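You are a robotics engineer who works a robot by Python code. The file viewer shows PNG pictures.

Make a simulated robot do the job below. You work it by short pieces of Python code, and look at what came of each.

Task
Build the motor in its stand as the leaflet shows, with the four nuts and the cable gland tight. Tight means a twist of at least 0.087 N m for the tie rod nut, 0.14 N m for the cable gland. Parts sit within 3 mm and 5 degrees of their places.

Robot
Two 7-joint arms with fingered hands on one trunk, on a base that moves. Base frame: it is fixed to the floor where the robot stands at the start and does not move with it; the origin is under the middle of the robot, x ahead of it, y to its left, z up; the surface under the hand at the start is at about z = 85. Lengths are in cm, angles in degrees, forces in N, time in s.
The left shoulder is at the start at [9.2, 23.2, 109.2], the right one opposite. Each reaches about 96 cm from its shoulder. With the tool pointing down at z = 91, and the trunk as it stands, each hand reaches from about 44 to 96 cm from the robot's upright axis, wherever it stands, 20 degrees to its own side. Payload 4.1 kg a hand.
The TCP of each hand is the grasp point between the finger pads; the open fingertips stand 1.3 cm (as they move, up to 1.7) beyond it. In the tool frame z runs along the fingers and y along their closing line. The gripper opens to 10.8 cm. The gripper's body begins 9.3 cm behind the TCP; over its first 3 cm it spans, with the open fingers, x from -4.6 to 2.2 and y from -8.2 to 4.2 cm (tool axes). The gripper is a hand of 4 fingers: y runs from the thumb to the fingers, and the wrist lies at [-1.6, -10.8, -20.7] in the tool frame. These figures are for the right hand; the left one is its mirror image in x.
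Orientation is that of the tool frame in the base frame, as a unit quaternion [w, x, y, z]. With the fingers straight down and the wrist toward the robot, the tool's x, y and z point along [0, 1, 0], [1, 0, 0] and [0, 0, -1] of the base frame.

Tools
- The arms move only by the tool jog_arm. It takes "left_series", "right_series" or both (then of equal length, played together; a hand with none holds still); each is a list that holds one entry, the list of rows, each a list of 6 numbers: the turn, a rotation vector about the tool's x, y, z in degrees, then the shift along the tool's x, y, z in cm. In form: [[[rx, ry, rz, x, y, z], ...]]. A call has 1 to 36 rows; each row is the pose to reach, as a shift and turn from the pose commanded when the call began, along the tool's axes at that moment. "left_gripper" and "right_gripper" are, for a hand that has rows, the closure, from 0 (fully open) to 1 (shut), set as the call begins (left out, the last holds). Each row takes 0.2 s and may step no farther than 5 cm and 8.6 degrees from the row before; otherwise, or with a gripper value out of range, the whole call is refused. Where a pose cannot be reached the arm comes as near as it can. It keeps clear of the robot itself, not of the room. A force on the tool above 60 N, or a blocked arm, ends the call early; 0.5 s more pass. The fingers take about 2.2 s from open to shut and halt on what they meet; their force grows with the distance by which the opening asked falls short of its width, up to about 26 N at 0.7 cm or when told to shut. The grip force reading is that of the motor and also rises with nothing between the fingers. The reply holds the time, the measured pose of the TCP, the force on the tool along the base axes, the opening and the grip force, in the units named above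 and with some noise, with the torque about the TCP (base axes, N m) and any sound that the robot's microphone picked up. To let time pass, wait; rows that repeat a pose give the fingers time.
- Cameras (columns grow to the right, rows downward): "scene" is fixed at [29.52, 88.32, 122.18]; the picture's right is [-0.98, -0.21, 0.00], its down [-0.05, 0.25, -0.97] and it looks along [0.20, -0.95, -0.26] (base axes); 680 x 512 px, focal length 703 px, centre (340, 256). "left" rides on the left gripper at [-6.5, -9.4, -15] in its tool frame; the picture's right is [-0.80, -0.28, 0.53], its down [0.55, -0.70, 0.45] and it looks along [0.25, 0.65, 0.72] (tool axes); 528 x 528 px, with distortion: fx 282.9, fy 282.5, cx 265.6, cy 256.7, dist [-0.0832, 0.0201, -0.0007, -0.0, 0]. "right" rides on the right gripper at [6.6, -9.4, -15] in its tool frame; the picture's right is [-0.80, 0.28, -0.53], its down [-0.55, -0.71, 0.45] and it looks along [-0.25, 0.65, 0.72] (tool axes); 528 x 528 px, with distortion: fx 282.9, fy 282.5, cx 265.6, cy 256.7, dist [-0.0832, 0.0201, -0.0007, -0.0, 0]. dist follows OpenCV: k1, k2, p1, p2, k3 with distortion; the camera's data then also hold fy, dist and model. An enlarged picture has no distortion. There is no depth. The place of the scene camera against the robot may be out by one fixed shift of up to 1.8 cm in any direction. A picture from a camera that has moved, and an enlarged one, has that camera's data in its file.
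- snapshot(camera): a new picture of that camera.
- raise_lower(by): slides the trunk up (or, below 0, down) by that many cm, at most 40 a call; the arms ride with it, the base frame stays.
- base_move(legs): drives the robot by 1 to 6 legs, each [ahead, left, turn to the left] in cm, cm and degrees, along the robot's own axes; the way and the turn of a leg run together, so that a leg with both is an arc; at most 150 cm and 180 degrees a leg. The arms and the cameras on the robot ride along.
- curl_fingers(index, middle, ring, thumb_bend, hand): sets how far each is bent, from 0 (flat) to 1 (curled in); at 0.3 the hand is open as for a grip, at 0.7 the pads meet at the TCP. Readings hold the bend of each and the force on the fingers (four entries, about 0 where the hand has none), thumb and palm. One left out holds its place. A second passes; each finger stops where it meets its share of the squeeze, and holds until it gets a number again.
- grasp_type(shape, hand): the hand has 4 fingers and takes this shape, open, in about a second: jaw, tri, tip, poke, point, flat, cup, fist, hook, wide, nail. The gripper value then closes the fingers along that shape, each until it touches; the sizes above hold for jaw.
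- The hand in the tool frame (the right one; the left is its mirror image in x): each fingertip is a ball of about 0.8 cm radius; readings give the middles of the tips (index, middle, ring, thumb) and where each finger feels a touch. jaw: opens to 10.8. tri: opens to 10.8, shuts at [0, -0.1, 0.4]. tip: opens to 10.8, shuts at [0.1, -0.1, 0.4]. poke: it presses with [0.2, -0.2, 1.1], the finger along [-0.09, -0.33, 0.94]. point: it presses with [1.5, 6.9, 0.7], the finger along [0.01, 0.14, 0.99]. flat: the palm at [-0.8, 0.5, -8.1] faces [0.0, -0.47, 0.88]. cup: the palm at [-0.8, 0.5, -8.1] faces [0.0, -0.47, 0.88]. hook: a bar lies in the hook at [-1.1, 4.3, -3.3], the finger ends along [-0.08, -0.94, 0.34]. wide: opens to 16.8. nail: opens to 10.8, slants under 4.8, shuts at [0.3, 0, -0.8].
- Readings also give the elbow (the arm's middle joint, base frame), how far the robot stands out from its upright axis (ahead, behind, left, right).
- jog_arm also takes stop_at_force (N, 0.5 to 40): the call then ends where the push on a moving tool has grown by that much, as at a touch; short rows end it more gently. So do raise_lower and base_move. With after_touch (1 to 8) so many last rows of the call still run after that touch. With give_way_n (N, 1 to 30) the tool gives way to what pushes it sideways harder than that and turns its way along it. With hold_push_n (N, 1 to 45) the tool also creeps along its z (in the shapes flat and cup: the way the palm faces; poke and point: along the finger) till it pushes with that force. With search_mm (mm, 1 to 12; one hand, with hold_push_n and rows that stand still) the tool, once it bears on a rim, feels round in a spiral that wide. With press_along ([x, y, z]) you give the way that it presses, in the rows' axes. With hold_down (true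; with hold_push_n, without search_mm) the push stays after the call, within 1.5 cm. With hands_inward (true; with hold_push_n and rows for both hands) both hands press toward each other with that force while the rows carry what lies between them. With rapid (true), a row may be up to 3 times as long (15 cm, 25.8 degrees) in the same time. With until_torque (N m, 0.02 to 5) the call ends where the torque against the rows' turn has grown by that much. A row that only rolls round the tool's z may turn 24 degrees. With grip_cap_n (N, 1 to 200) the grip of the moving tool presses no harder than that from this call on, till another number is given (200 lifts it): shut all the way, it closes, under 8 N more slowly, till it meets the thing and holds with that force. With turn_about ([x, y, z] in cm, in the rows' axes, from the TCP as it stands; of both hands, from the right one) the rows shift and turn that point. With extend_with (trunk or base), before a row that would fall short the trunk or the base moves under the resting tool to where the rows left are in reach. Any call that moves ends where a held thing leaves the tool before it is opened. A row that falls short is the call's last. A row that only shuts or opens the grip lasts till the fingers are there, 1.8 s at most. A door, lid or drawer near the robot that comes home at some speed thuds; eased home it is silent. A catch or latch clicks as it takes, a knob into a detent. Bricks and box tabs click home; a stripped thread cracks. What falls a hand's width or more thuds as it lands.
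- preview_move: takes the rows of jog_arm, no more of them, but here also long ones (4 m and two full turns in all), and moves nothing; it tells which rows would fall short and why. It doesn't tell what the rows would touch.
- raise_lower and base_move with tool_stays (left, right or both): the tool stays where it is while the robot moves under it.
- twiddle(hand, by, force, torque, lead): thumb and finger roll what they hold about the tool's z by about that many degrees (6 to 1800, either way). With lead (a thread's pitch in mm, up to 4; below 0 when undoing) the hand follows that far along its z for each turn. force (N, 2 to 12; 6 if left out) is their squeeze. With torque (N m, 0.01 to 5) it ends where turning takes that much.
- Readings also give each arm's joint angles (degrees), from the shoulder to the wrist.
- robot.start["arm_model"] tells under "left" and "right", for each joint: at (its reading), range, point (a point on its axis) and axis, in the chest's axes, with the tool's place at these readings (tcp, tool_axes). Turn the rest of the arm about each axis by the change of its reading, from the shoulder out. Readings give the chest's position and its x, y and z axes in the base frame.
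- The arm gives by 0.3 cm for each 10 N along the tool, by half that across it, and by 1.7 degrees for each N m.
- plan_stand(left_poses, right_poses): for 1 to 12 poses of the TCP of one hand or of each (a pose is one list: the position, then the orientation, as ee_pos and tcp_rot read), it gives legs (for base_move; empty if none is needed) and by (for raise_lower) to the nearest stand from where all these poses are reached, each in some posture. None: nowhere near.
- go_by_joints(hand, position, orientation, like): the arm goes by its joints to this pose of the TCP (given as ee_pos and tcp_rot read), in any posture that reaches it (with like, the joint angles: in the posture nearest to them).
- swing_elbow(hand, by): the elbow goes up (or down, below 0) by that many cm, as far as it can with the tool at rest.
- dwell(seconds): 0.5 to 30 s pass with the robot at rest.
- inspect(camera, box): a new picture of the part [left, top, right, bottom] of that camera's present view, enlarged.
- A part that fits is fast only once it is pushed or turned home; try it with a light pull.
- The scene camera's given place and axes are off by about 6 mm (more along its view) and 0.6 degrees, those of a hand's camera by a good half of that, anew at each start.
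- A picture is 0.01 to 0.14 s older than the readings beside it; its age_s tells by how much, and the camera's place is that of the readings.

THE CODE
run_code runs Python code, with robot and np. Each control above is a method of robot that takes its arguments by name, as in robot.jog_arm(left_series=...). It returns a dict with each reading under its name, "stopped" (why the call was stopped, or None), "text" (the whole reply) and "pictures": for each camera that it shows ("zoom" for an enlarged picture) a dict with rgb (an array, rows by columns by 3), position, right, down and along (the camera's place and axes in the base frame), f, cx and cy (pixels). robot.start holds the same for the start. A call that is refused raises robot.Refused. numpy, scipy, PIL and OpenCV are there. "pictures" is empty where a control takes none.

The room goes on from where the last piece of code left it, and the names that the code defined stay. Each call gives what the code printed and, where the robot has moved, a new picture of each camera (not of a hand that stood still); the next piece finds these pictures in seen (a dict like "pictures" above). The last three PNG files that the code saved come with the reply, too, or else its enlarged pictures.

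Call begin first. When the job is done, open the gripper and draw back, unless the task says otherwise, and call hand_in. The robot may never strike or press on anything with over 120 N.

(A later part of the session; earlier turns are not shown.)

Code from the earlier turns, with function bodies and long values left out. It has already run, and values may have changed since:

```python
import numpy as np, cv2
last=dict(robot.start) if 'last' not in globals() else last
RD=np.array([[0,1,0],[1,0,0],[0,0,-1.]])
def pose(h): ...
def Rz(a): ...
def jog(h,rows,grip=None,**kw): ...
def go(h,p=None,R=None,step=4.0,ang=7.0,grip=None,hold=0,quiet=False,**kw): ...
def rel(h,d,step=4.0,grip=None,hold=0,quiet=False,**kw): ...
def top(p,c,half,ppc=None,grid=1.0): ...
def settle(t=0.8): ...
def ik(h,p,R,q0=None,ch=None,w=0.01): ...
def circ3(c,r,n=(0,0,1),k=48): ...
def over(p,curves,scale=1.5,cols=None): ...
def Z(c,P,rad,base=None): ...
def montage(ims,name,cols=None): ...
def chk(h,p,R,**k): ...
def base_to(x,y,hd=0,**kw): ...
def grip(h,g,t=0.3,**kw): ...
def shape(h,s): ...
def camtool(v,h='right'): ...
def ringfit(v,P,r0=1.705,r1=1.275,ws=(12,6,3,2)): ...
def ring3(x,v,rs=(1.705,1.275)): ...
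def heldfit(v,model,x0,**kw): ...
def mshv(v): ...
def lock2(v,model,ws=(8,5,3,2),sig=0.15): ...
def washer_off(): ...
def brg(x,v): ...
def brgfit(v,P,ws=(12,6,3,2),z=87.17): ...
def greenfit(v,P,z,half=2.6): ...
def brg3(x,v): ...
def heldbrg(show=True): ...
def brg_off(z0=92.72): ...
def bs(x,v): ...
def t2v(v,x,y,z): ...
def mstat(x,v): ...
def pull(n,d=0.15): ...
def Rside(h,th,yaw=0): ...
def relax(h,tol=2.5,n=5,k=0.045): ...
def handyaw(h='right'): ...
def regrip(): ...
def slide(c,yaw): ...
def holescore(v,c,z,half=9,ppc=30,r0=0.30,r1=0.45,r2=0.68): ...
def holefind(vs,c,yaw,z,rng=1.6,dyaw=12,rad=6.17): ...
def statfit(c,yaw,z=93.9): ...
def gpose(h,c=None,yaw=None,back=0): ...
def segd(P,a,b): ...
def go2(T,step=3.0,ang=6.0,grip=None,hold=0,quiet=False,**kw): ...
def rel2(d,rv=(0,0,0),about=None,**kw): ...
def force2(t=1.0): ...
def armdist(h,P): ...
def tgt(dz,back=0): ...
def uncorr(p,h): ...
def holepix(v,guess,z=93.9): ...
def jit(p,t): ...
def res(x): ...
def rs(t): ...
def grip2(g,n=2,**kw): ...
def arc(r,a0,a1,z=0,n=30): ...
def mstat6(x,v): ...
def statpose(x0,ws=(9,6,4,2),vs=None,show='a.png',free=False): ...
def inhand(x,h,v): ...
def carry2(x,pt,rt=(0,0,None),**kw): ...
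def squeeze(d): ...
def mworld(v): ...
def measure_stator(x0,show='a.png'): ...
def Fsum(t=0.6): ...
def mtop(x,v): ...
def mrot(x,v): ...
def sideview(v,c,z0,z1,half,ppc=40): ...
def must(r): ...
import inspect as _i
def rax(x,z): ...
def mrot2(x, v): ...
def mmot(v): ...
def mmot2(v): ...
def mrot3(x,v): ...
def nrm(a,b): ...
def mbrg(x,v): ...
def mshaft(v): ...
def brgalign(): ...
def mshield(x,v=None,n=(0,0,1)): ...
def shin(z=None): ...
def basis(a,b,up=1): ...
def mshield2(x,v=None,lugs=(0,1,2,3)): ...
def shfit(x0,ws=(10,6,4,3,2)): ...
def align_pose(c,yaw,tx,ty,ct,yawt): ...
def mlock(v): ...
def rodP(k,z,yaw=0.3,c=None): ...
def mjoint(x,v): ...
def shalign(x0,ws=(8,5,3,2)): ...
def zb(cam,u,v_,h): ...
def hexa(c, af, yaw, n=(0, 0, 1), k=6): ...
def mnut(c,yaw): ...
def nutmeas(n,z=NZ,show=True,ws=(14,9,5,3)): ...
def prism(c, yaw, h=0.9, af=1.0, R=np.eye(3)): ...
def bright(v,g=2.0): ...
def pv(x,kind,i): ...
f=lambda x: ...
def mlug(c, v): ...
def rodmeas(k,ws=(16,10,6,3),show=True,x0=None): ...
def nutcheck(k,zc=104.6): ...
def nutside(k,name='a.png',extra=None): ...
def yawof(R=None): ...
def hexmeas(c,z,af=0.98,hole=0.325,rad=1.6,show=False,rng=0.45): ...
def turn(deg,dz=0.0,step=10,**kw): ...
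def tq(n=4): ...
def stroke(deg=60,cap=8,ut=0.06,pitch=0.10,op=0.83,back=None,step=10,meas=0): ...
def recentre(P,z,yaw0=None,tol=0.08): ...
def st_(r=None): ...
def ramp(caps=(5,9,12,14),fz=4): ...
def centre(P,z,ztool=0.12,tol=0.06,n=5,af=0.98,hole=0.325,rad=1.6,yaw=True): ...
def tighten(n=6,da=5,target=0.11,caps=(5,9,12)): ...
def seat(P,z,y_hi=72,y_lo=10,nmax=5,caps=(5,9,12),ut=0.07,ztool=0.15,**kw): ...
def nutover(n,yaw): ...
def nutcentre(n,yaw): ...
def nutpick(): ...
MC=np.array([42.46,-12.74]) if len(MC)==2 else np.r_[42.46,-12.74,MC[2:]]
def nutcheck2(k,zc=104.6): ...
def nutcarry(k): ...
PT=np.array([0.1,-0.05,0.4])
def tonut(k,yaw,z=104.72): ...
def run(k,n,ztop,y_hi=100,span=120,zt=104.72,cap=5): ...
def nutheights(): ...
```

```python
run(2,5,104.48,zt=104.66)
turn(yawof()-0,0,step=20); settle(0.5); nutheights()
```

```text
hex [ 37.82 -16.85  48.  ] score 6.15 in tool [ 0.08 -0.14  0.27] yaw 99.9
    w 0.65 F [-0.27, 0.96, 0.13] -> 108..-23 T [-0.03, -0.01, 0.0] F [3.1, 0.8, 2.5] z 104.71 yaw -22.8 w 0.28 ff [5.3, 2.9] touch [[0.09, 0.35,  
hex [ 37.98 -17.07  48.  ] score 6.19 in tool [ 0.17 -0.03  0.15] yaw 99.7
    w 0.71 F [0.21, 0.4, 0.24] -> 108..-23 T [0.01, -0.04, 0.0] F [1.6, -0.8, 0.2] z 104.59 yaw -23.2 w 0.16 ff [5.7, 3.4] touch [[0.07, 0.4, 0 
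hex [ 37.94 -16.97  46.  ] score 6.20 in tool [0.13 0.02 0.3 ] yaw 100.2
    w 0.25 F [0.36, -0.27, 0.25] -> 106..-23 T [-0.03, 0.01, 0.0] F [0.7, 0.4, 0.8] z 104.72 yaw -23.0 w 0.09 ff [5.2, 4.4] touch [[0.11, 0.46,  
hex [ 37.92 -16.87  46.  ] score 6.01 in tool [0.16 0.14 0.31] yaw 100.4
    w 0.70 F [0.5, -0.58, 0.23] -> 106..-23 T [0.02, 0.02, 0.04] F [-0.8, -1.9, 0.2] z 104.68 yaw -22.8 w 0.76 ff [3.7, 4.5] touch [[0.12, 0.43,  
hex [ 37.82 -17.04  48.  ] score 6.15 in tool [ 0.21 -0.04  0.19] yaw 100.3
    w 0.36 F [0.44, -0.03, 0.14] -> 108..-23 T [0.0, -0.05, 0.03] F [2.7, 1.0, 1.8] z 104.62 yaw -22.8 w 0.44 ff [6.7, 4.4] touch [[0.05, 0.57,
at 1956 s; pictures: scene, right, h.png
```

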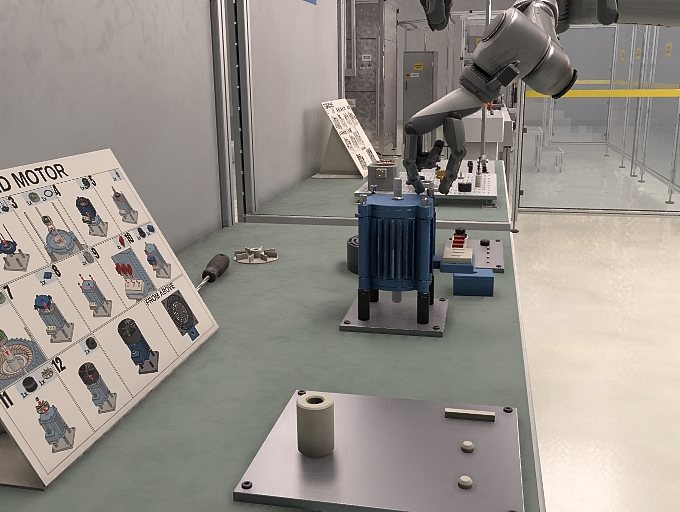

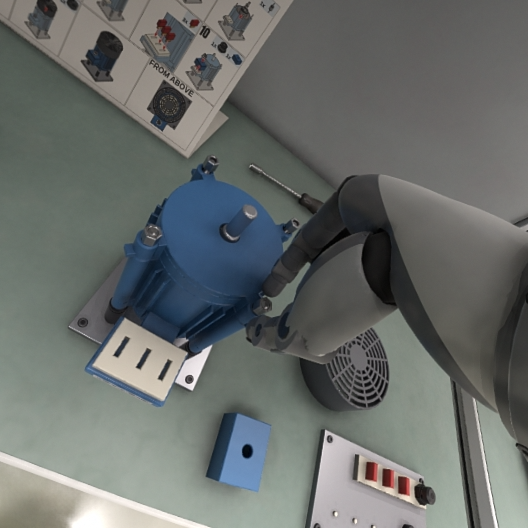

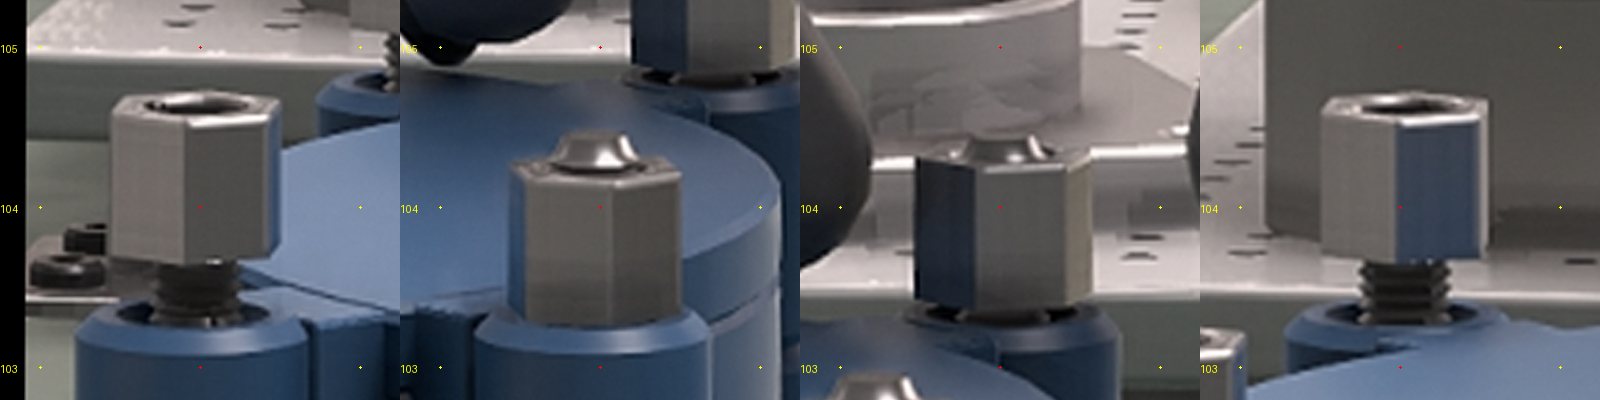

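```python
turn(-100,0,step=20); settle(0.5)
print(run(2,3,104.3,zt=104.58,cap=4))
tonut(3,100)
print(run(3,6,104.62,zt=104.72)); print(run(3,3,104.42,zt=104.64))
turn(yawof()-0,0,step=20); settle(0.5); nutheights()
```

```text
hex [ 37.85 -16.75  48.  ] score 5.85 in tool [-0.01 -0.03  0.48] yaw 100.0
    w 0.59 F [0.3, -0.21, 0.14] -> 108..-23 T [-0.03, -0.02, -0.02] F [1.8, -0.6, 3.6] z 104.78 yaw -23.2 w 0.59 ff [4.0, 2.1] touch [[0.19, 0.51,  
hex [ 38.05 -16.78  16.  ] score 6.05 in tool [-0.08  0.05  0.48] yaw 100.4
    w 0.20 F [-0.03, 0.45, 1.17] -> 76..-33 T [0.03, -0.04, -0.01] F [5.5, 6.2, 2.3] z 104.58 yaw -32.5 w 0.03 ff [8.8, 4.8] touch [[0.03, 0.35,  
hex [ 38.02 -16.84  10.  ] score 5.50 in tool [-0.05 -0.16  0.33] yaw 100.1
    w 0.28 F [0.22, 0.47, 5.05] -> 70..-38 T [0.0, 0.0, -0.02] F [-1.6, -1.1, 1.2] z 104.43 yaw -37.6 w 0.32 ff [4.5, 0.0] touch [[0.1, 0.37, 0 
None
hex [ 46.72 -16.88   4.  ] score 5.48 in tool [-0.07  0.21  1.69] yaw 99.8
hex [ 46.62 -16.96   4.  ] score 5.87 in tool [ 0.09 -0.1   0.12] yaw 99.9
    w 0.09 F [-0.36, 0.83, 1.51] -> 121..-17 T [0.02, -0.06, 0.03] F [3.8, 1.8, 0.7] z 104.86 yaw -16.9 w 0.13 ff [7.8, 3.2] touch [[0.04, 0.59,  
hex [ 46.65 -16.91  54.  ] score 6.20 in tool [-0.05 -0.18  0.24] yaw 99.8
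    w 0.55 F [-0.27, 1.32, 2.85] -> 114..-23 T [0.02, -0.01, -0.04] F [2.7, 1.0, 2.7] z 104.59 yaw -23.2 w 0.25 ff [7.5, 1.8] touch [[0.32, 0.61,  
hex [ 46.78 -16.97  44.  ] score 6.18 in tool [0.1  0.01 0.1 ] yaw 100.4
    w 0.00 F [-0.7, 0.65, 2.05] -> 104..-23 T [0.03, -0.01, 0.01] F [0.2, 0.6, 2.1] z 104.82 yaw -22.7 w 0.00 ff [6.8, 1.8] touch [[0.13, 0.46,  
hex [ 46.66 -16.9   42.  ] score 6.16 in tool [ 0.03 -0.11  0.19] yaw 100.1
    w 0.21 F [0.03, 0.67, 2.07] -> 100..-23 T [0.02, 0.03, -0.01] F [0.0, -0.5, 3.6] z 104.84 yaw -23.0 w 0.21 ff [5.9, 2.4] touch [[0.18, 0.49,  
hex [ 46.68 -16.88  48.  ] score 6.13 in tool [0.   0.09 0.25] yaw 99.8
    w 0.23 F [0.21, 0.81, 4.9] -> 108..-23 T [-0.03, 0.04, 0.01] F [-1.3, -3.6, 3.8] z 104.85 yaw -22.8 w 0.11 ff [5.8, 5.0] touch [[0.18, 0.57,  
hex [ 46.68 -16.87  46.  ] score 6.16 in tool [ 0.05 -0.01  0.27] yaw 99.7
    w 0.02 F [-0.9, 2.76, 2.65] -> 106..-23 T [0.02, 0.0, -0.01] F [1.5, 1.4, 0.0] z 104.82 yaw -23.3 w 0.49 ff [5.0, 1.5] touch [[0.08, 0.42,  
None
hex [ 46.63 -17.01  46.  ] score 6.07 in tool [0.23 0.02 0.04] yaw 99.9
    w 0.32 F [-0.21, 0.9, 8.38] -> 106..-23 T [-0.01, -0.05, -0.02] F [5.0, 1.5, 13.4] z 105.27 yaw -22.8 w 0.31 ff [13.2, 4.9] touch [[0.11, 0.33, 
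hex [ 46.74 -16.94  42.  ] score 5.98 in tool [0.29 0.05 0.24] yaw 99.3
    w 0.34 F [-1.34, 0.54, 3.67] -> 100..5 T [0.06, -0.07, 0.02] F [-0.1, 8.9, 13.0] z 105.41 yaw 5.2 w 0.23 ff [0.1, 0.0] touch [[0.19, 0.27, 0. stopped in row 12 (right hand): the torque grew by the amount asked; the commanded pose is now the measured one
stopped in row 12 (right hand): the torque grew by the amount asked; the commanded pose is now the measured one
at 2086 s; pictures: scene, right, h.png
```

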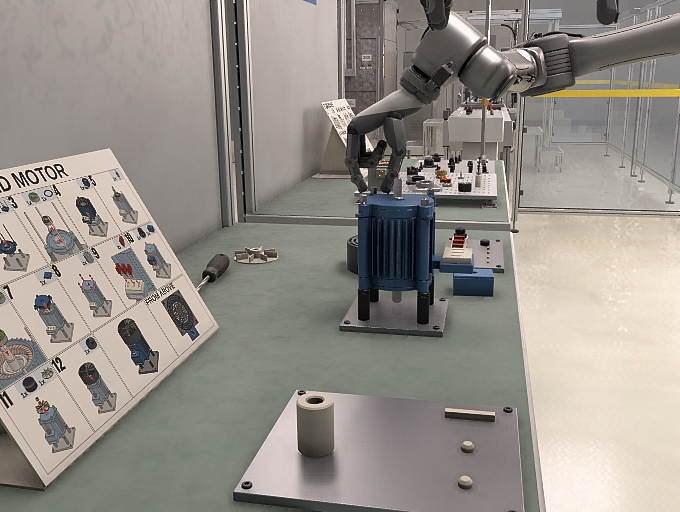

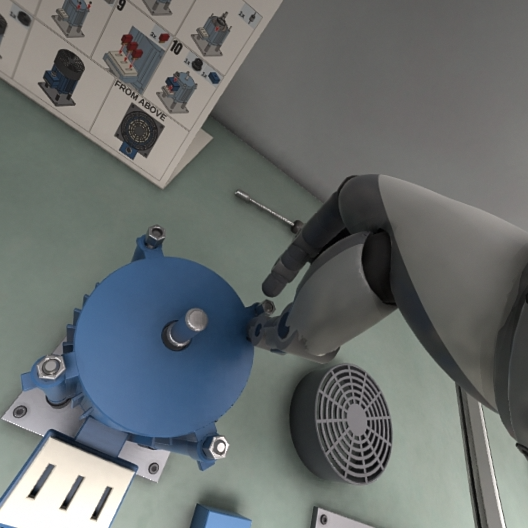

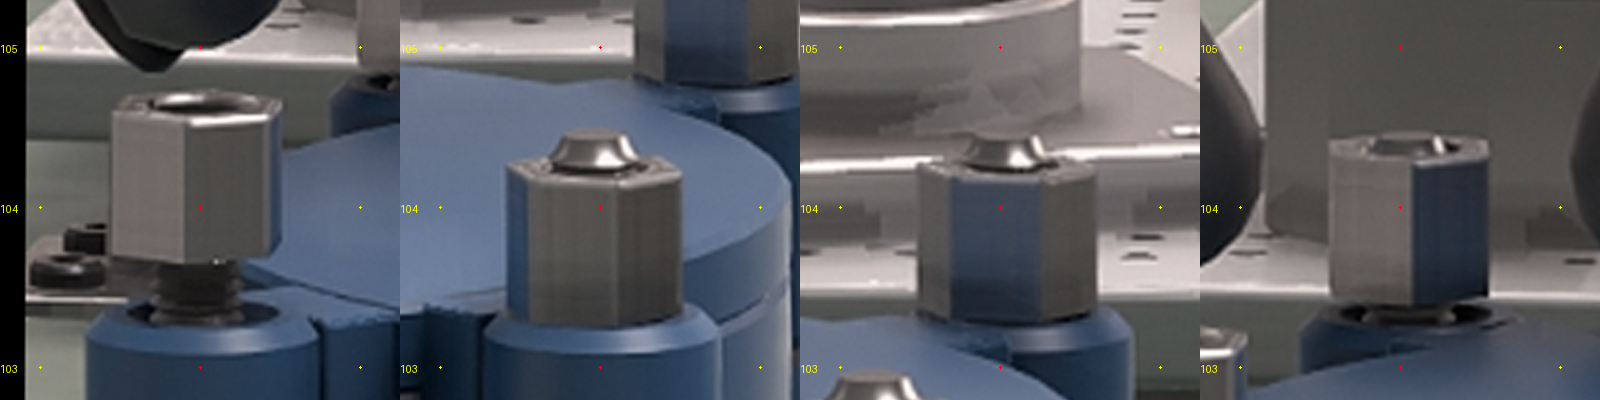

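```python
tonut(3,75,z=104.55)
print(run(3,7,104.37,y_hi=75,span=60,zt=104.5,cap=4))
tonut(0,100,z=104.85)
print(run(0,6,104.62,zt=104.85,cap=3.5))
turn(yawof()-0,0,step=20); settle(0.5); nutheights()
```

```text
hex [ 46.62 -17.19  12.  ] score 5.40 in tool [ 0.28 -0.16  1.75] yaw 75.3
hex [ 46.72 -17.04  12.  ] score 6.03 in tool [-0.04  0.06  0.23] yaw 75.3
    w 0.88 F [-0.07, -0.23, -0.02] -> 72..12 T [0.0, -0.01, 0.03] F [0.3, -0.1, 2.0] z 104.43 yaw 11.5 w 0.85 ff [3.4, 3.3] touch [[0.09, 0.5, 0. 
hex [ 46.72 -16.93  18.  ] score 5.97 in tool [ 0.03 -0.1   0.04] yaw 75.1
    w 0.67 F [0.15, 0.16, 0.04] -> 75..12 T [0.01, 0.01, 0.03] F [1.3, 1.9, 0.2] z 104.61 yaw 11.9 w 0.50 ff [4.5, 2.8] touch [[0.1, 0.56, 0. 
hex [ 46.88 -16.87  20.  ] score 6.02 in tool [-0.09  0.06  0.25] yaw 75.2
    w 0.14 F [0.16, 0.17, 0.62] -> 80..12 T [0.0, -0.01, -0.04] F [-1.3, 1.3, 1.4] z 104.51 yaw 12.2 w 0.14 ff [4.7, 3.0] touch [[0.1, 0.37, 0. 
hex [ 46.68 -17.01  26.  ] score 6.10 in tool [0.26 0.01 0.05] yaw 75.3
    w 0.70 F [0.64, -0.62, 0.59] -> 86..12 T [0.03, -0.02, 0.0] F [-1.9, -1.3, 0.3] z 104.48 yaw 12.1 w 0.71 ff [3.4, 4.1] touch [[0.16, 0.55, 0 
hex [ 46.71 -17.01  16.  ] score 5.99 in tool [ 0.07 -0.06  0.13] yaw 74.9
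    w 0.58 F [0.0, -0.82, 0.23] -> 75..12 T [-0.03, -0.01, 0.02] F [-0.9, -2.4, -0.3] z 104.44 yaw 12.0 w 0.60 ff [2.2, 3.8] touch [[0.03, 0.51, 0 
hex [ 46.85 -17.    20.  ] score 6.05 in tool [-0.03 -0.14  0.17] yaw 75.1
    w 0.37 F [0.2, -0.4, 0.14] -> 80..12 T [-0.02, 0.02, 0.02] F [2.1, -0.8, 0.1] z 104.53 yaw 12.2 w 0.36 ff [5.1, 4.1] touch [[-0.06, 0.43,  
hex [ 46.65 -16.97  16.  ] score 6.00 in tool [ 0.2  -0.04  0.14] yaw 75.0
    w 0.66 F [0.36, 0.38, 0.12] -> 75..12 T [-0.01, -0.03, 0.03] F [0.6, 0.8, -0.6] z 104.51 yaw 11.8 w 0.65 ff [4.7, 2.7] touch [[0.04, 0.35, 0 
None
hex [46.69 -8.21  4.  ] score 5.23 in tool [-0.07  0.1   1.4 ] yaw 100.2
hex [46.76 -8.17  2.  ] score 5.85 in tool [ 0.15 -0.04  0.32] yaw 100.1
    w 0.52 F [-0.07, 0.01, 0.28] -> 107..-23 T [0.01, 0.02, -0.02] F [1.5, -1.5, 0.1] z 104.85 yaw -22.9 w 0.32 ff [3.4, 2.0] touch [[0.48, 0.71,  
hex [46.75 -8.11 54.  ] score 6.11 in tool [-0.2   0.08  0.33] yaw 99.9
    w 0.52 F [0.49, -0.55, 0.12] -> 107..-23 T [0.04, 0.03, 0.0] F [3.4, 3.3, -0.1] z 105.06 yaw -23.2 w 0.62 ff [4.6, 3.5] touch [[0.13, 0.6, 0 
hex [46.7  -8.19 42.  ] score 6.12 in tool [-0.14 -0.02  0.27] yaw 100.3
    w 0.04 F [-0.07, 0.73, 0.77] -> 100..-23 T [0.03, -0.04, -0.01] F [4.0, 2.9, 1.8] z 104.93 yaw -23.3 w 0.02 ff [6.4, 2.9] touch [[0.04, 0.58,  
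hex [46.76 -8.24 42.  ] score 6.19 in tool [ 0.07 -0.12  0.24] yaw 100.4
    w 0.53 F [-0.13, 1.05, 0.09] -> 100..-23 T [0.0, 0.03, -0.01] F [3.6, 1.5, -0.5] z 104.91 yaw -23.2 w 0.68 ff [5.1, 2.3] touch [[0.19, 0.51,  
hex [46.81 -8.2  34.  ] score 6.14 in tool [ 0.05 -0.04  0.52] yaw 100.1
    w 0.15 F [0.1, 0.96, 0.27] -> 94..-24 T [0.03, -0.01, -0.01] F [2.3, 1.9, 1.6] z 104.97 yaw -23.6 w 0.22 ff [5.8, 3.5] touch [[0.1, 0.51, 0 
hex [46.7 -8.3 40. ] score 6.21 in tool [-0.03 -0.02  0.38] yaw 100.3
    w 0.94 F [0.32, -0.2, 0.08] -> 100..-24 T [0.02, -0.01, -0.01] F [2.9, 1.1, 1.4] z 104.69 yaw -23.5 w 0.68 ff [4.4, 2.4] touch [[0.13, 0.65,  
None
at 2234 s; pictures: scene, right, h.png
```

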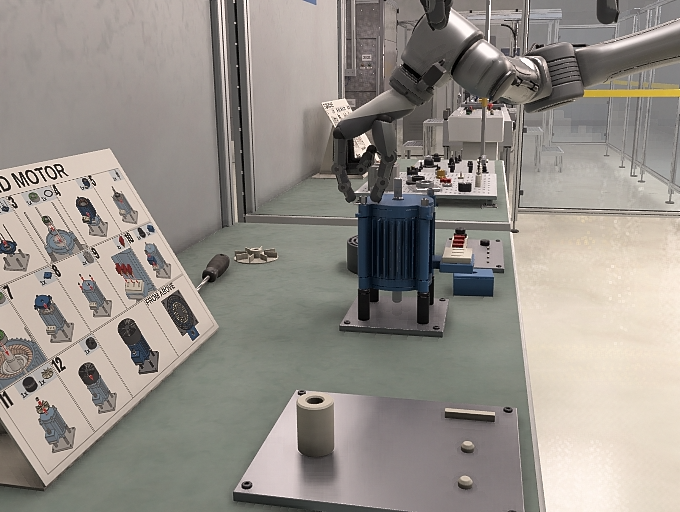

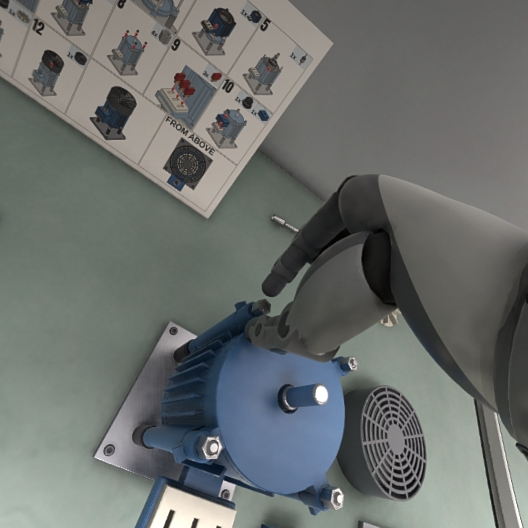

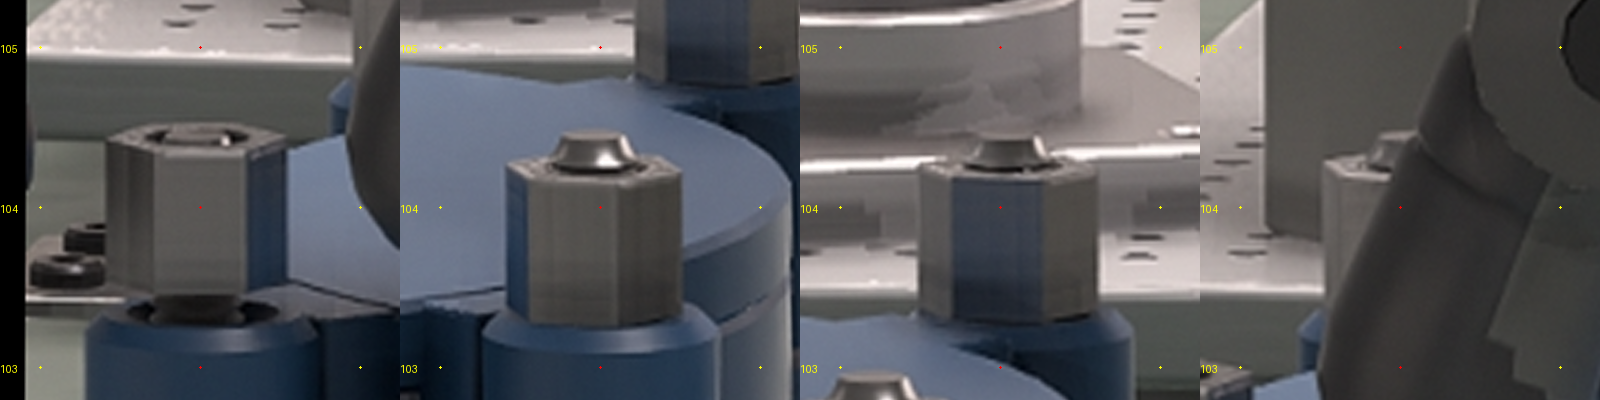

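```python
P=rodP(0,104.5)
for y in (-75,-60,-45,135,150,165): print(y,chk('right',P,Rz(y)@RD))
for y in (-75,-60,150,165):
    rows=[[0,0,(yawof()-y)*(i+1)/8,0,0,0] for i in range(8)]
    print(y,robot.preview_move(right_series=[rows])['text'][:400])
```

```text
chk [ 46.79  -8.36 104.5 ] q [  98.  -15. -103.   21.   90.  -97.  128.] e1.18 m8 minz 103.3 elbow [ 14. -20. 128.]
-75 False
chk [ 46.79  -8.36 104.5 ] q [ 100.   -7. -102.   40.   86.  -92.  126.] e0.00 m16 minz 103.3 elbow [ 17. -24. 131.]
-60 True
chk [ 46.79  -8.36 104.5 ] q [ 101.    2. -101.   58.   79.  -86.  123.] e0.00 m25 minz 103.3 elbow [ 19. -29. 134.]
-45 True
chk [ 46.79  -8.36 104.5 ] q [ 89.  -2. -40.  21.  91. -93. -97.] e3.36 m19 minz 103.3 elbow [ 19. -29. 129.]
135 False
chk [ 46.79  -8.36 104.5 ] q [  90.   -3.  -43.   21.   91.  -98. -109.] e4.83 m17 minz 103.3 elbow [ 19. -29. 129.]
150 False
chk [ 46.79  -8.36 104.5 ] q [  91.   -4.  -47.   21.   91. -102. -122.] e6.02 m13 minz 103.3 elbow [ 18. -28. 129.]
165 False
-75 right hand would fall short: row 8 (row 8: the arm is stretched; short by 0.2 cm and 10.0 degrees; no clear posture reaches the last pose from here; it does with the base 10.0 cm ahead and 0.0 to the left; it does with the tool turned by [26.0, -15.0, 0.0] degrees about the base axes; with extend_with the robot looks for a place from which the rows are in reach)
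right fingertips at the last pose, 
-60 every row is in reach
right fingertips at the last pose, as now bent (base frame): [[47.8, -10.1, 104.3], [45.9, -8.6, 109.9], [44.1, -9.1, 110.8], [45.9, -7.0, 104.5]]
150 right hand would fall short: row 6, 7, 8 (row 6: the arm is stretched; short by 0.2 cm and 6.0 degrees; no clear posture reaches the last pose from here; it does with the base 20.0 cm ahead and 0.0 to the left; with extend_with the robot looks for a place from which the rows are in reach)
right fingertips at the last pose, as now bent (base frame): [[45.3, -7.6, 104.3], [47.7, -7.9, 109.9], [48.9,
165 right hand would fall short: row 6, 7, 8 (row 6: the arm is stretched; short by 0.1 cm and 18.0 degrees; no clear posture reaches the last pose from here; it does with the base 20.0 cm ahead and 0.0 to the left; with extend_with the robot looks for a place from which the rows are in reach)
right fingertips at the last pose, as now bent (base frame): [[45.1, -8.0, 104.3], [47.5, -7.7, 109.9], [48.3
at 2234 s; pictures: scene
```

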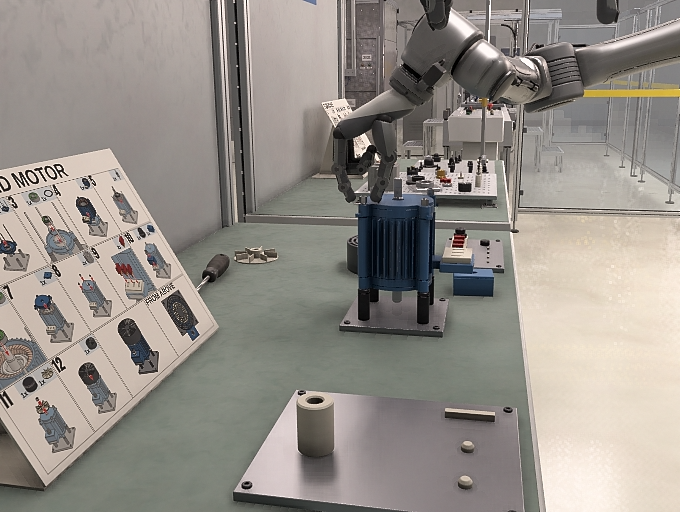

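```python
must(rel('right',[0,0,6],step=1.5)); base_to(-15,-10,0)
for y in (-78,-45,-10): print(y,chk('right',P,Rz(y)@RD))
tonut(0,-12,z=104.6)
print(run(0,6,104.43,y_hi=-12,span=60,zt=104.55,cap=4))
print(run(0,4,104.33,y_hi=-12,span=60,zt=104.5,cap=4))
must(rel('right',[0,0,6],step=1.5)); settle(0.5); nutheights()
```

```text
right p [ 46.76  -8.62 110.91] z [ 0. -0. -1.] y [1. 0. 0.] F [-0.1, 0.6, -0.5] T [-0.01, 0.0, 0.01] w 1.83 gf 0.0 ff [0.0, 0.1, 0.1, 0.0, 0.0, 0.0] stop: None
base [-14.85, -9.94, -0.2] None
chk [ 46.79  -8.36 104.5 ] q [ 114.   13. -115.   89.  107.  -84.  163.] e0.00 m9 minz 103.3 elbow [ 29. -23. 144.]
-78 True
chk [ 46.79  -8.36 104.5 ] q [ 105.   24. -106.  105.   77.  -86.  148.] e0.00 m24 minz 103.3 elbow [ 31. -32. 141.]
-45 True
chk [ 46.79  -8.36 104.5 ] q [ 92.  35. -97. 115.  52. -81. 118.] e0.00 m29 minz 103.3 elbow [ 32. -41. 135.]
-10 True
hex [46.79 -8.24 44.  ] score 5.00 in tool [ 0.1  -0.09  1.85] yaw -12.1
hex [46.72 -8.41 44.  ] score 6.16 in tool [0.07 0.05 0.25] yaw -12.0
    w 0.46 F [0.51, -0.28, 0.19] -> -16..-75 T [-0.02, 0.04, 0.0] F [0.9, -0.6, 0.8] z 104.55 yaw -75.3 w 0.46 ff [3.9, 3.1] touch [[0.05, 0.48,  
hex [46.79 -8.48 52.  ] score 6.20 in tool [-0.03 -0.06  0.07] yaw -11.7
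    w 0.64 F [-0.42, 0.38, 4.22] -> -8..-75 T [-0.03, -0.01, 0.0] F [-1.1, 0.8, 1.2] z 104.47 yaw -74.9 w 0.66 ff [3.6, 4.0] touch [[0.02, 0.32,  
hex [46.85 -8.51 54.  ] score 6.07 in tool [ 0.04 -0.09  0.02] yaw -11.9
    w 0.33 F [-1.57, 0.45, 6.65] -> -6..-75 T [0.04, -0.02, 0.02] F [-0.4, 2.6, 2.1] z 104.42 yaw -75.2 w 0.34 ff [5.7, 0.1] touch [[0.22, 0.49,  
hex [46.87 -8.38 50.  ] score 6.02 in tool [0.03 0.05 0.04] yaw -12.1
    w 0.11 F [-0.04, 2.97, 2.96] -> -12..-75 T [-0.03, 0.0, 0.01] F [0.8, 2.0, 3.6] z 104.45 yaw -74.8 w 0.06 ff [5.7, 2.4] touch [[-0.04, 0.34, 
hex [46.82 -8.42 56.  ] score 6.16 in tool [ 0.02 -0.08  0.05] yaw -12.2
    w 1.04 F [0.43, 4.87, 0.6] -> -4..-75 T [-0.02, -0.01, 0.05] F [-2.1, 0.4, 1.1] z 104.34 yaw -74.9 w 0.85 ff [2.6, 2.8] touch [[-0.04, 0.27, 
hex [46.79 -8.52 58.  ] score 6.16 in tool [ 0.02 -0.05  0.01] yaw -11.8
    w 0.70 F [-0.41, 6.12, 2.01] -> -2..-75 T [0.02, 0.0, 0.01] F [-4.6, -0.2, 0.5] z 104.40 yaw -75.1 w 0.64 ff [1.3, 0.0] touch [[0.12, 0.52,  
None
hex [46.72 -8.48 54.  ] score 6.01 in tool [ 0.05 -0.08  0.06] yaw -11.7
    w 0.38 F [-0.35, 6.15, 1.37] -> -6..-75 T [-0.01, -0.03, 0.02] F [0.2, -1.3, 5.1] z 104.64 yaw -75.3 w 0.32 ff [6.3, 3.0] touch [[-0.29, 0.61, 
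hex [46.79 -8.44 50.  ] score 5.95 in tool [ 0.03 -0.06  0.15] yaw -11.5
    w 0.42 F [0.41, 3.85, 0.7] -> -12..-76 T [-0.07, -0.04, 0.0] F [1.1, -0.7, 6.6] z 104.54 yaw -75.5 w 0.37 ff [9.0, 3.6] touch [[-0.21, 0.61, 
hex [46.88 -8.38 52.  ] score 5.91 in tool [-0.03  0.01  0.19] yaw -11.7
    w 0.37 F [-0.03, 3.79, 2.57] -> -8..-75 T [-0.02, 0.0, -0.02] F [-2.0, -0.5, 3.2] z 104.43 yaw -74.9 w 0.22 ff [4.4, 3.2] touch [[0.06, 0.51,  
hex [46.82 -8.44 58.  ] score 5.89 in tool [ 0.05 -0.    0.16] yaw -11.9
    w 0.65 F [-1.77, -0.11, 8.46] -> -2..-75 T [0.01, 0.09, 0.04] F [-16.6, -2.5, 21.5] z 104.99 yaw -74.8 w 0.36 ff [0.0, 0.0] touch [[0.03, 0.45,  
None
right p [ 46.99  -8.83 110.32] z [-0. -0. -1.] y [ 0.98 -0.22 -0.  ] F [-0.5, -0.4, 0.4] T [0.01, -0.01, -0.01] w 1.9 gf 0.0 ff [0.0, 0.0, 0.0, 0.0, 0.0, 0.0] stop: None
at 2334 s; pictures: scene, right, left, h.png
```

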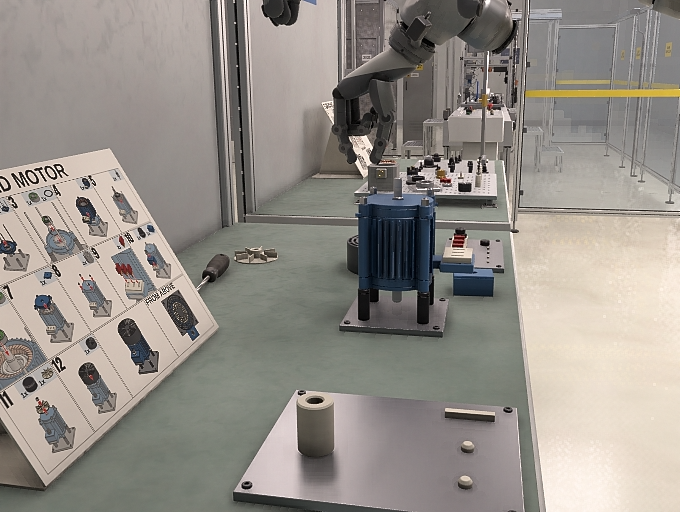

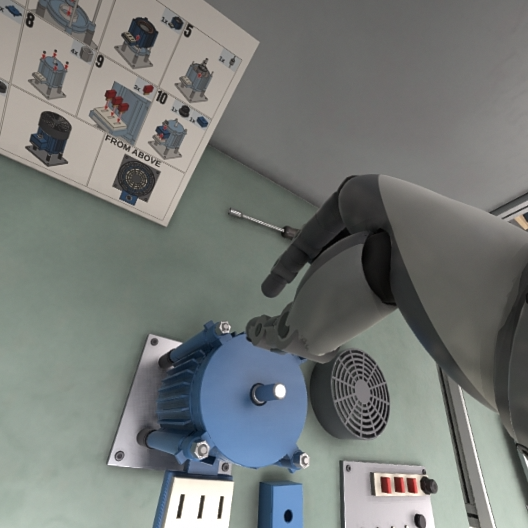

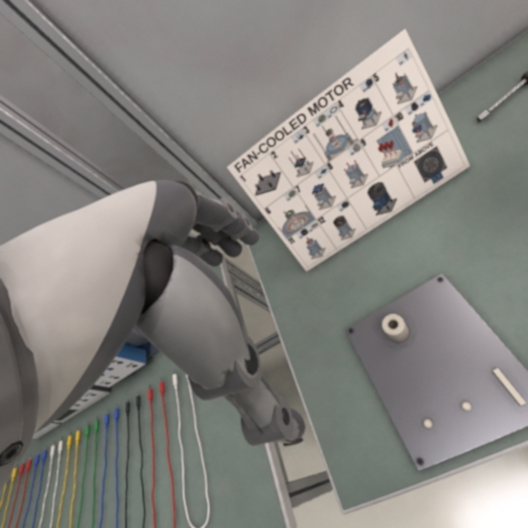

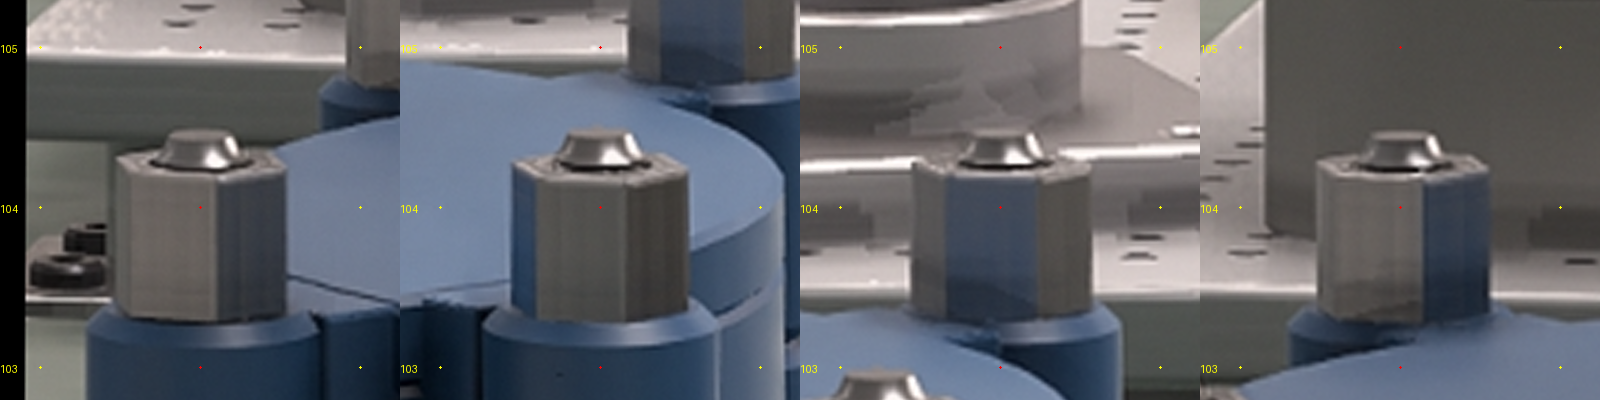

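```python
must(go('right',[48,-25,116],RD,step=3)); base_to(-5,-14,0)
print(chk('right',[80,-28,86.6],Rz(-8)@RD))
shape('right','jaw'); grip('right',0.55)
must(go('right',[76,-29,114],RD,step=4)); must(go('right',[81,-29,104],RD,step=3)); settle(0.6)
vr=Z('right',[79.5,-22.5,86],14); vD1=vr
montage([top(vr,[79.5,-22.5,86.3],13,40),Z('scene',[79.5,-22.5,86],8)['rgb']],'a.png')
```

```text
right p [ 48.12 -25.03 116.07] z [ 0.01  0.   -1.  ] y [1.   0.01 0.01] F [-0.3, -0.5, -0.8] T [0.01, 0.03, -0.02] w 1.89 gf 0.1 ff [0.0, 0.0, 0.0, 0.0, 0.0, 0.0] stop: None
base [-5.58, -14.21, 0.0] None
chk [ 80.  -28.   86.6] q [ 66.  22. -77.  48.  43. -49.  66.] e0.00 m45 minz 85.4 elbow [ 39. -42. 115.]
True
grip 0.55 w 4.92 gf 0.1 ff [0.0, 0.0, 0.1, 0.0, 0.1, 0.0] tips [[0.94, 3.13, 0.38], [-0.99, 3.15, 0.44], [-2.74, 3.19, 0.05], [-0.28, -3.17, 0.34]] F [0.3, -0.3, 0.1]
right p [ 76.04 -28.88 113.64] z [ 0.  0. -1.] y [1. 0. 0.] F [-0.6, 0.6, -0.1] T [0.0, 0.0, -0.02] w 4.93 gf 0.0 ff [0.0, 0.0, 0.0, 0.0, 0.0, 0.0] stop: None
right p [ 80.93 -28.92 104.26] z [-0.  0. -1.] y [ 1.  0. -0.] F [-1.2, -0.1, 0.3] T [-0.01, 0.02, 0.0] w 4.93 gf 0.0 ff [0.0, 0.0, 0.1, 0.1, 0.0, 0.1] stop: None
at 2346 s; pictures: scene, right, left, a.png
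```

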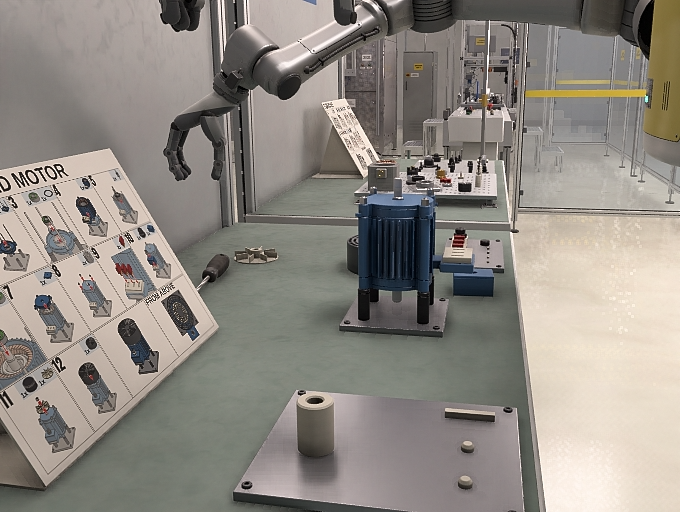

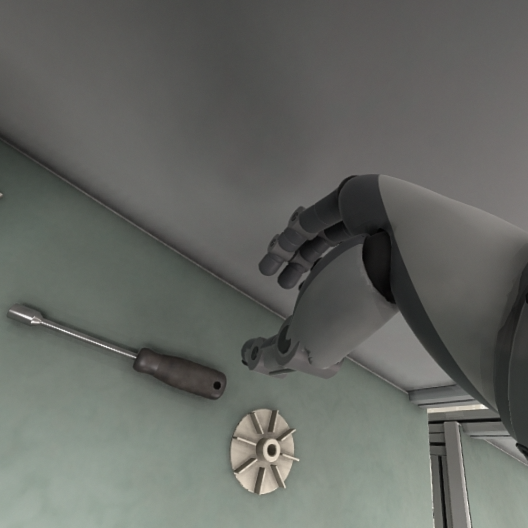

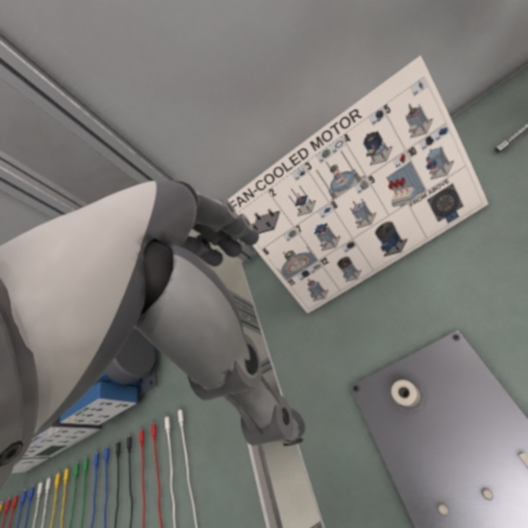

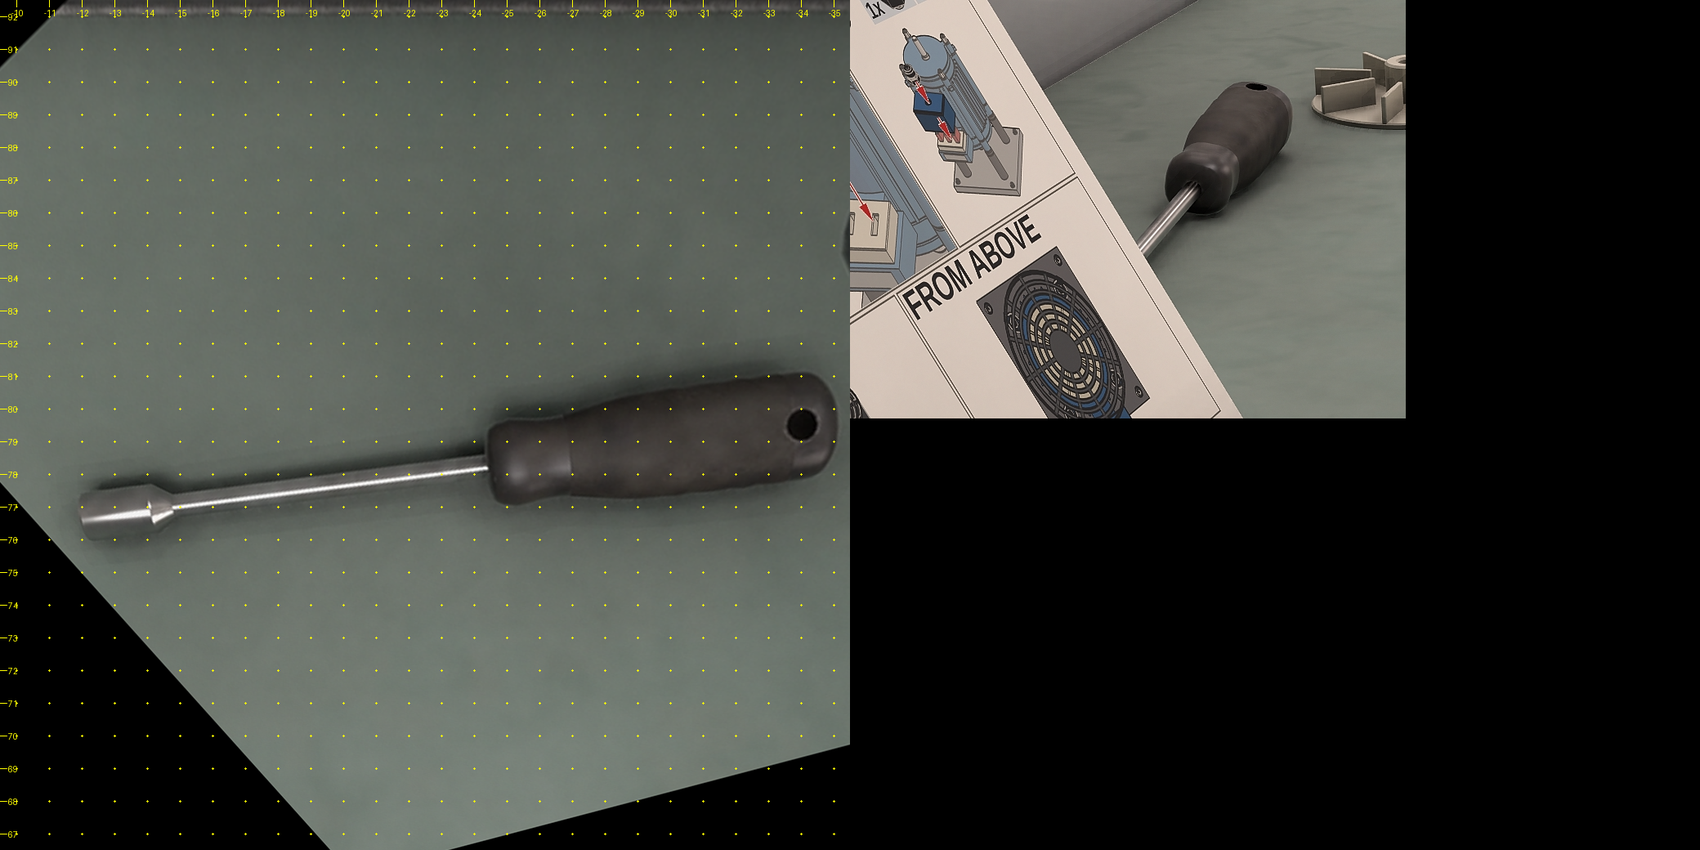

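```python
def Rh(psi,sgn=1):
    z=np.array([np.cos(np.radians(psi)),np.sin(np.radians(psi)),0]); x=np.array([0,0,-1.*sgn]); return np.c_[x,np.cross(z,x),z]
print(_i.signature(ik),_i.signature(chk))
bx,by,_=last['robot x, y, heading']
for base in ((-30,-5),(-20,5),(-25,-15)):
    print('base',base)
    off=np.array([bx-base[0],by-base[1],0])
    for psi in (-60,-30,0,30,60,90):
        print(psi,end=' '); chk('right',np.array([42.4,-12.7,121])+off,Rh(psi))
```

```text
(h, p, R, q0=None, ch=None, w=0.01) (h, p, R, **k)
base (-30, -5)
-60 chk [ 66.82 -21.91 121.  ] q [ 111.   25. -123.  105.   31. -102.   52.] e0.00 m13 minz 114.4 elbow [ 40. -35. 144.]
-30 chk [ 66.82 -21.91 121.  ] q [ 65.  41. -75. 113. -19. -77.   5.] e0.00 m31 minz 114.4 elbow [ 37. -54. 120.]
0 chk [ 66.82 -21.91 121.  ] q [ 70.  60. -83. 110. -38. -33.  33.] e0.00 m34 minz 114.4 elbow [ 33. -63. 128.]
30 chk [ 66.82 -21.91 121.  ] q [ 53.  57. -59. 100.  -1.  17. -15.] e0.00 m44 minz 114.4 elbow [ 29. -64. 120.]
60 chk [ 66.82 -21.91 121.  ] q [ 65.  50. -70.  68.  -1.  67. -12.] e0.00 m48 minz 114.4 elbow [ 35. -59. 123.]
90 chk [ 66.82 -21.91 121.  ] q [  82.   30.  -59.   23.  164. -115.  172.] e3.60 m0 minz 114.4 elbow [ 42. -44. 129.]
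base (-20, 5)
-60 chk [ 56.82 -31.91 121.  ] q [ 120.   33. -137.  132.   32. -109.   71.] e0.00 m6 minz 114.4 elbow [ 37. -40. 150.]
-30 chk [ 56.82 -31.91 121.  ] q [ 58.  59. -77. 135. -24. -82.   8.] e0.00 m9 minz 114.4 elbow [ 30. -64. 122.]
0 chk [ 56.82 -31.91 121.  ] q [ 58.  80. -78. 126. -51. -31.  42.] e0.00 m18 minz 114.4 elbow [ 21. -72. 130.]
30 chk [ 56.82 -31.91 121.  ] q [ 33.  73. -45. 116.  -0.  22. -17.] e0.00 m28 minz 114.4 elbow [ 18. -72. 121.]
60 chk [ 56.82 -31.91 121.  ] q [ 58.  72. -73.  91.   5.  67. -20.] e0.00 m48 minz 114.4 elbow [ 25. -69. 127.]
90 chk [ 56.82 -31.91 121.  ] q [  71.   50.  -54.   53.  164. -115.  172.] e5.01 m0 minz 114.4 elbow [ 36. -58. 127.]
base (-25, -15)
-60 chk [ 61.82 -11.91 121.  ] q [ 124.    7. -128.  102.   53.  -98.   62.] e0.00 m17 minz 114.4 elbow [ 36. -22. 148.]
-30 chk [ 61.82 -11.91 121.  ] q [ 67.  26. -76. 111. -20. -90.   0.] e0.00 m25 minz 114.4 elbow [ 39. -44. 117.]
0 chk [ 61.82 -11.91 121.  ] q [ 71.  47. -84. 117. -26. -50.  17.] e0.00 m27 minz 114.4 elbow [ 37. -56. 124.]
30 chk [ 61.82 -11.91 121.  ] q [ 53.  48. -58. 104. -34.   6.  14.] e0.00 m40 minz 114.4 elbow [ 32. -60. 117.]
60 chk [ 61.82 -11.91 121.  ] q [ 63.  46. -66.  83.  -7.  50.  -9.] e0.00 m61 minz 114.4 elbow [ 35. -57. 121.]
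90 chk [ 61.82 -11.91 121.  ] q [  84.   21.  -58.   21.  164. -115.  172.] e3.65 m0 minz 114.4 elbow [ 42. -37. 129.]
at 2346 s; pictures: none, as the robot has not moved
```

```python
RDv=Rz(6.9)@RD; PDv=np.array([78.72,-28.7,87.05])
must(go('right',PDv+[0,0,8],RDv,step=2)); must(go('right',PDv+[0,0,3.2],RDv,step=1.5)); settle(0.6)
vr=Z('right',[78.5,-26,86.8],8); pc,Rc=camtool(vr); print(pc)
tips=np.array(last['right_fingertips'])
cs=[circ3(np.r_[(pc+Rc@t)[:2],86.8],0.7) for t in tips]+[np.array([pc+Rc@np.array([s,0,0])-[0,0,pc[2]-86.8] for s in np.linspace(-6,12,10)])]
montage([over(vr,cs,1.4),Z('scene',[78.7,-28,88],6)['rgb']],'a.png')
```

```text
right p [ 78.85 -29.    95.37] z [ 0.  0. -1.] y [0.99 0.12 0.  ] F [-0.1, 0.1, -0.6] T [-0.02, 0.02, -0.01] w 4.93 gf 0.1 ff [0.0, 0.1, 0.1, 0.1, 0.0, 0.1] stop: None
right p [ 78.53 -28.77  90.25] z [ 0.  0. -1.] y [0.99 0.12 0.  ] F [-1.2, 0.1, -0.2] T [0.02, -0.01, 0.05] w 4.93 gf 0.1 ff [0.1, 0.0, 0.1, 0.1, 0.1, 0.0] stop: None
[ 78.47 -28.75  90.24]
at 2350 s; pictures: scene, right, a.png
```

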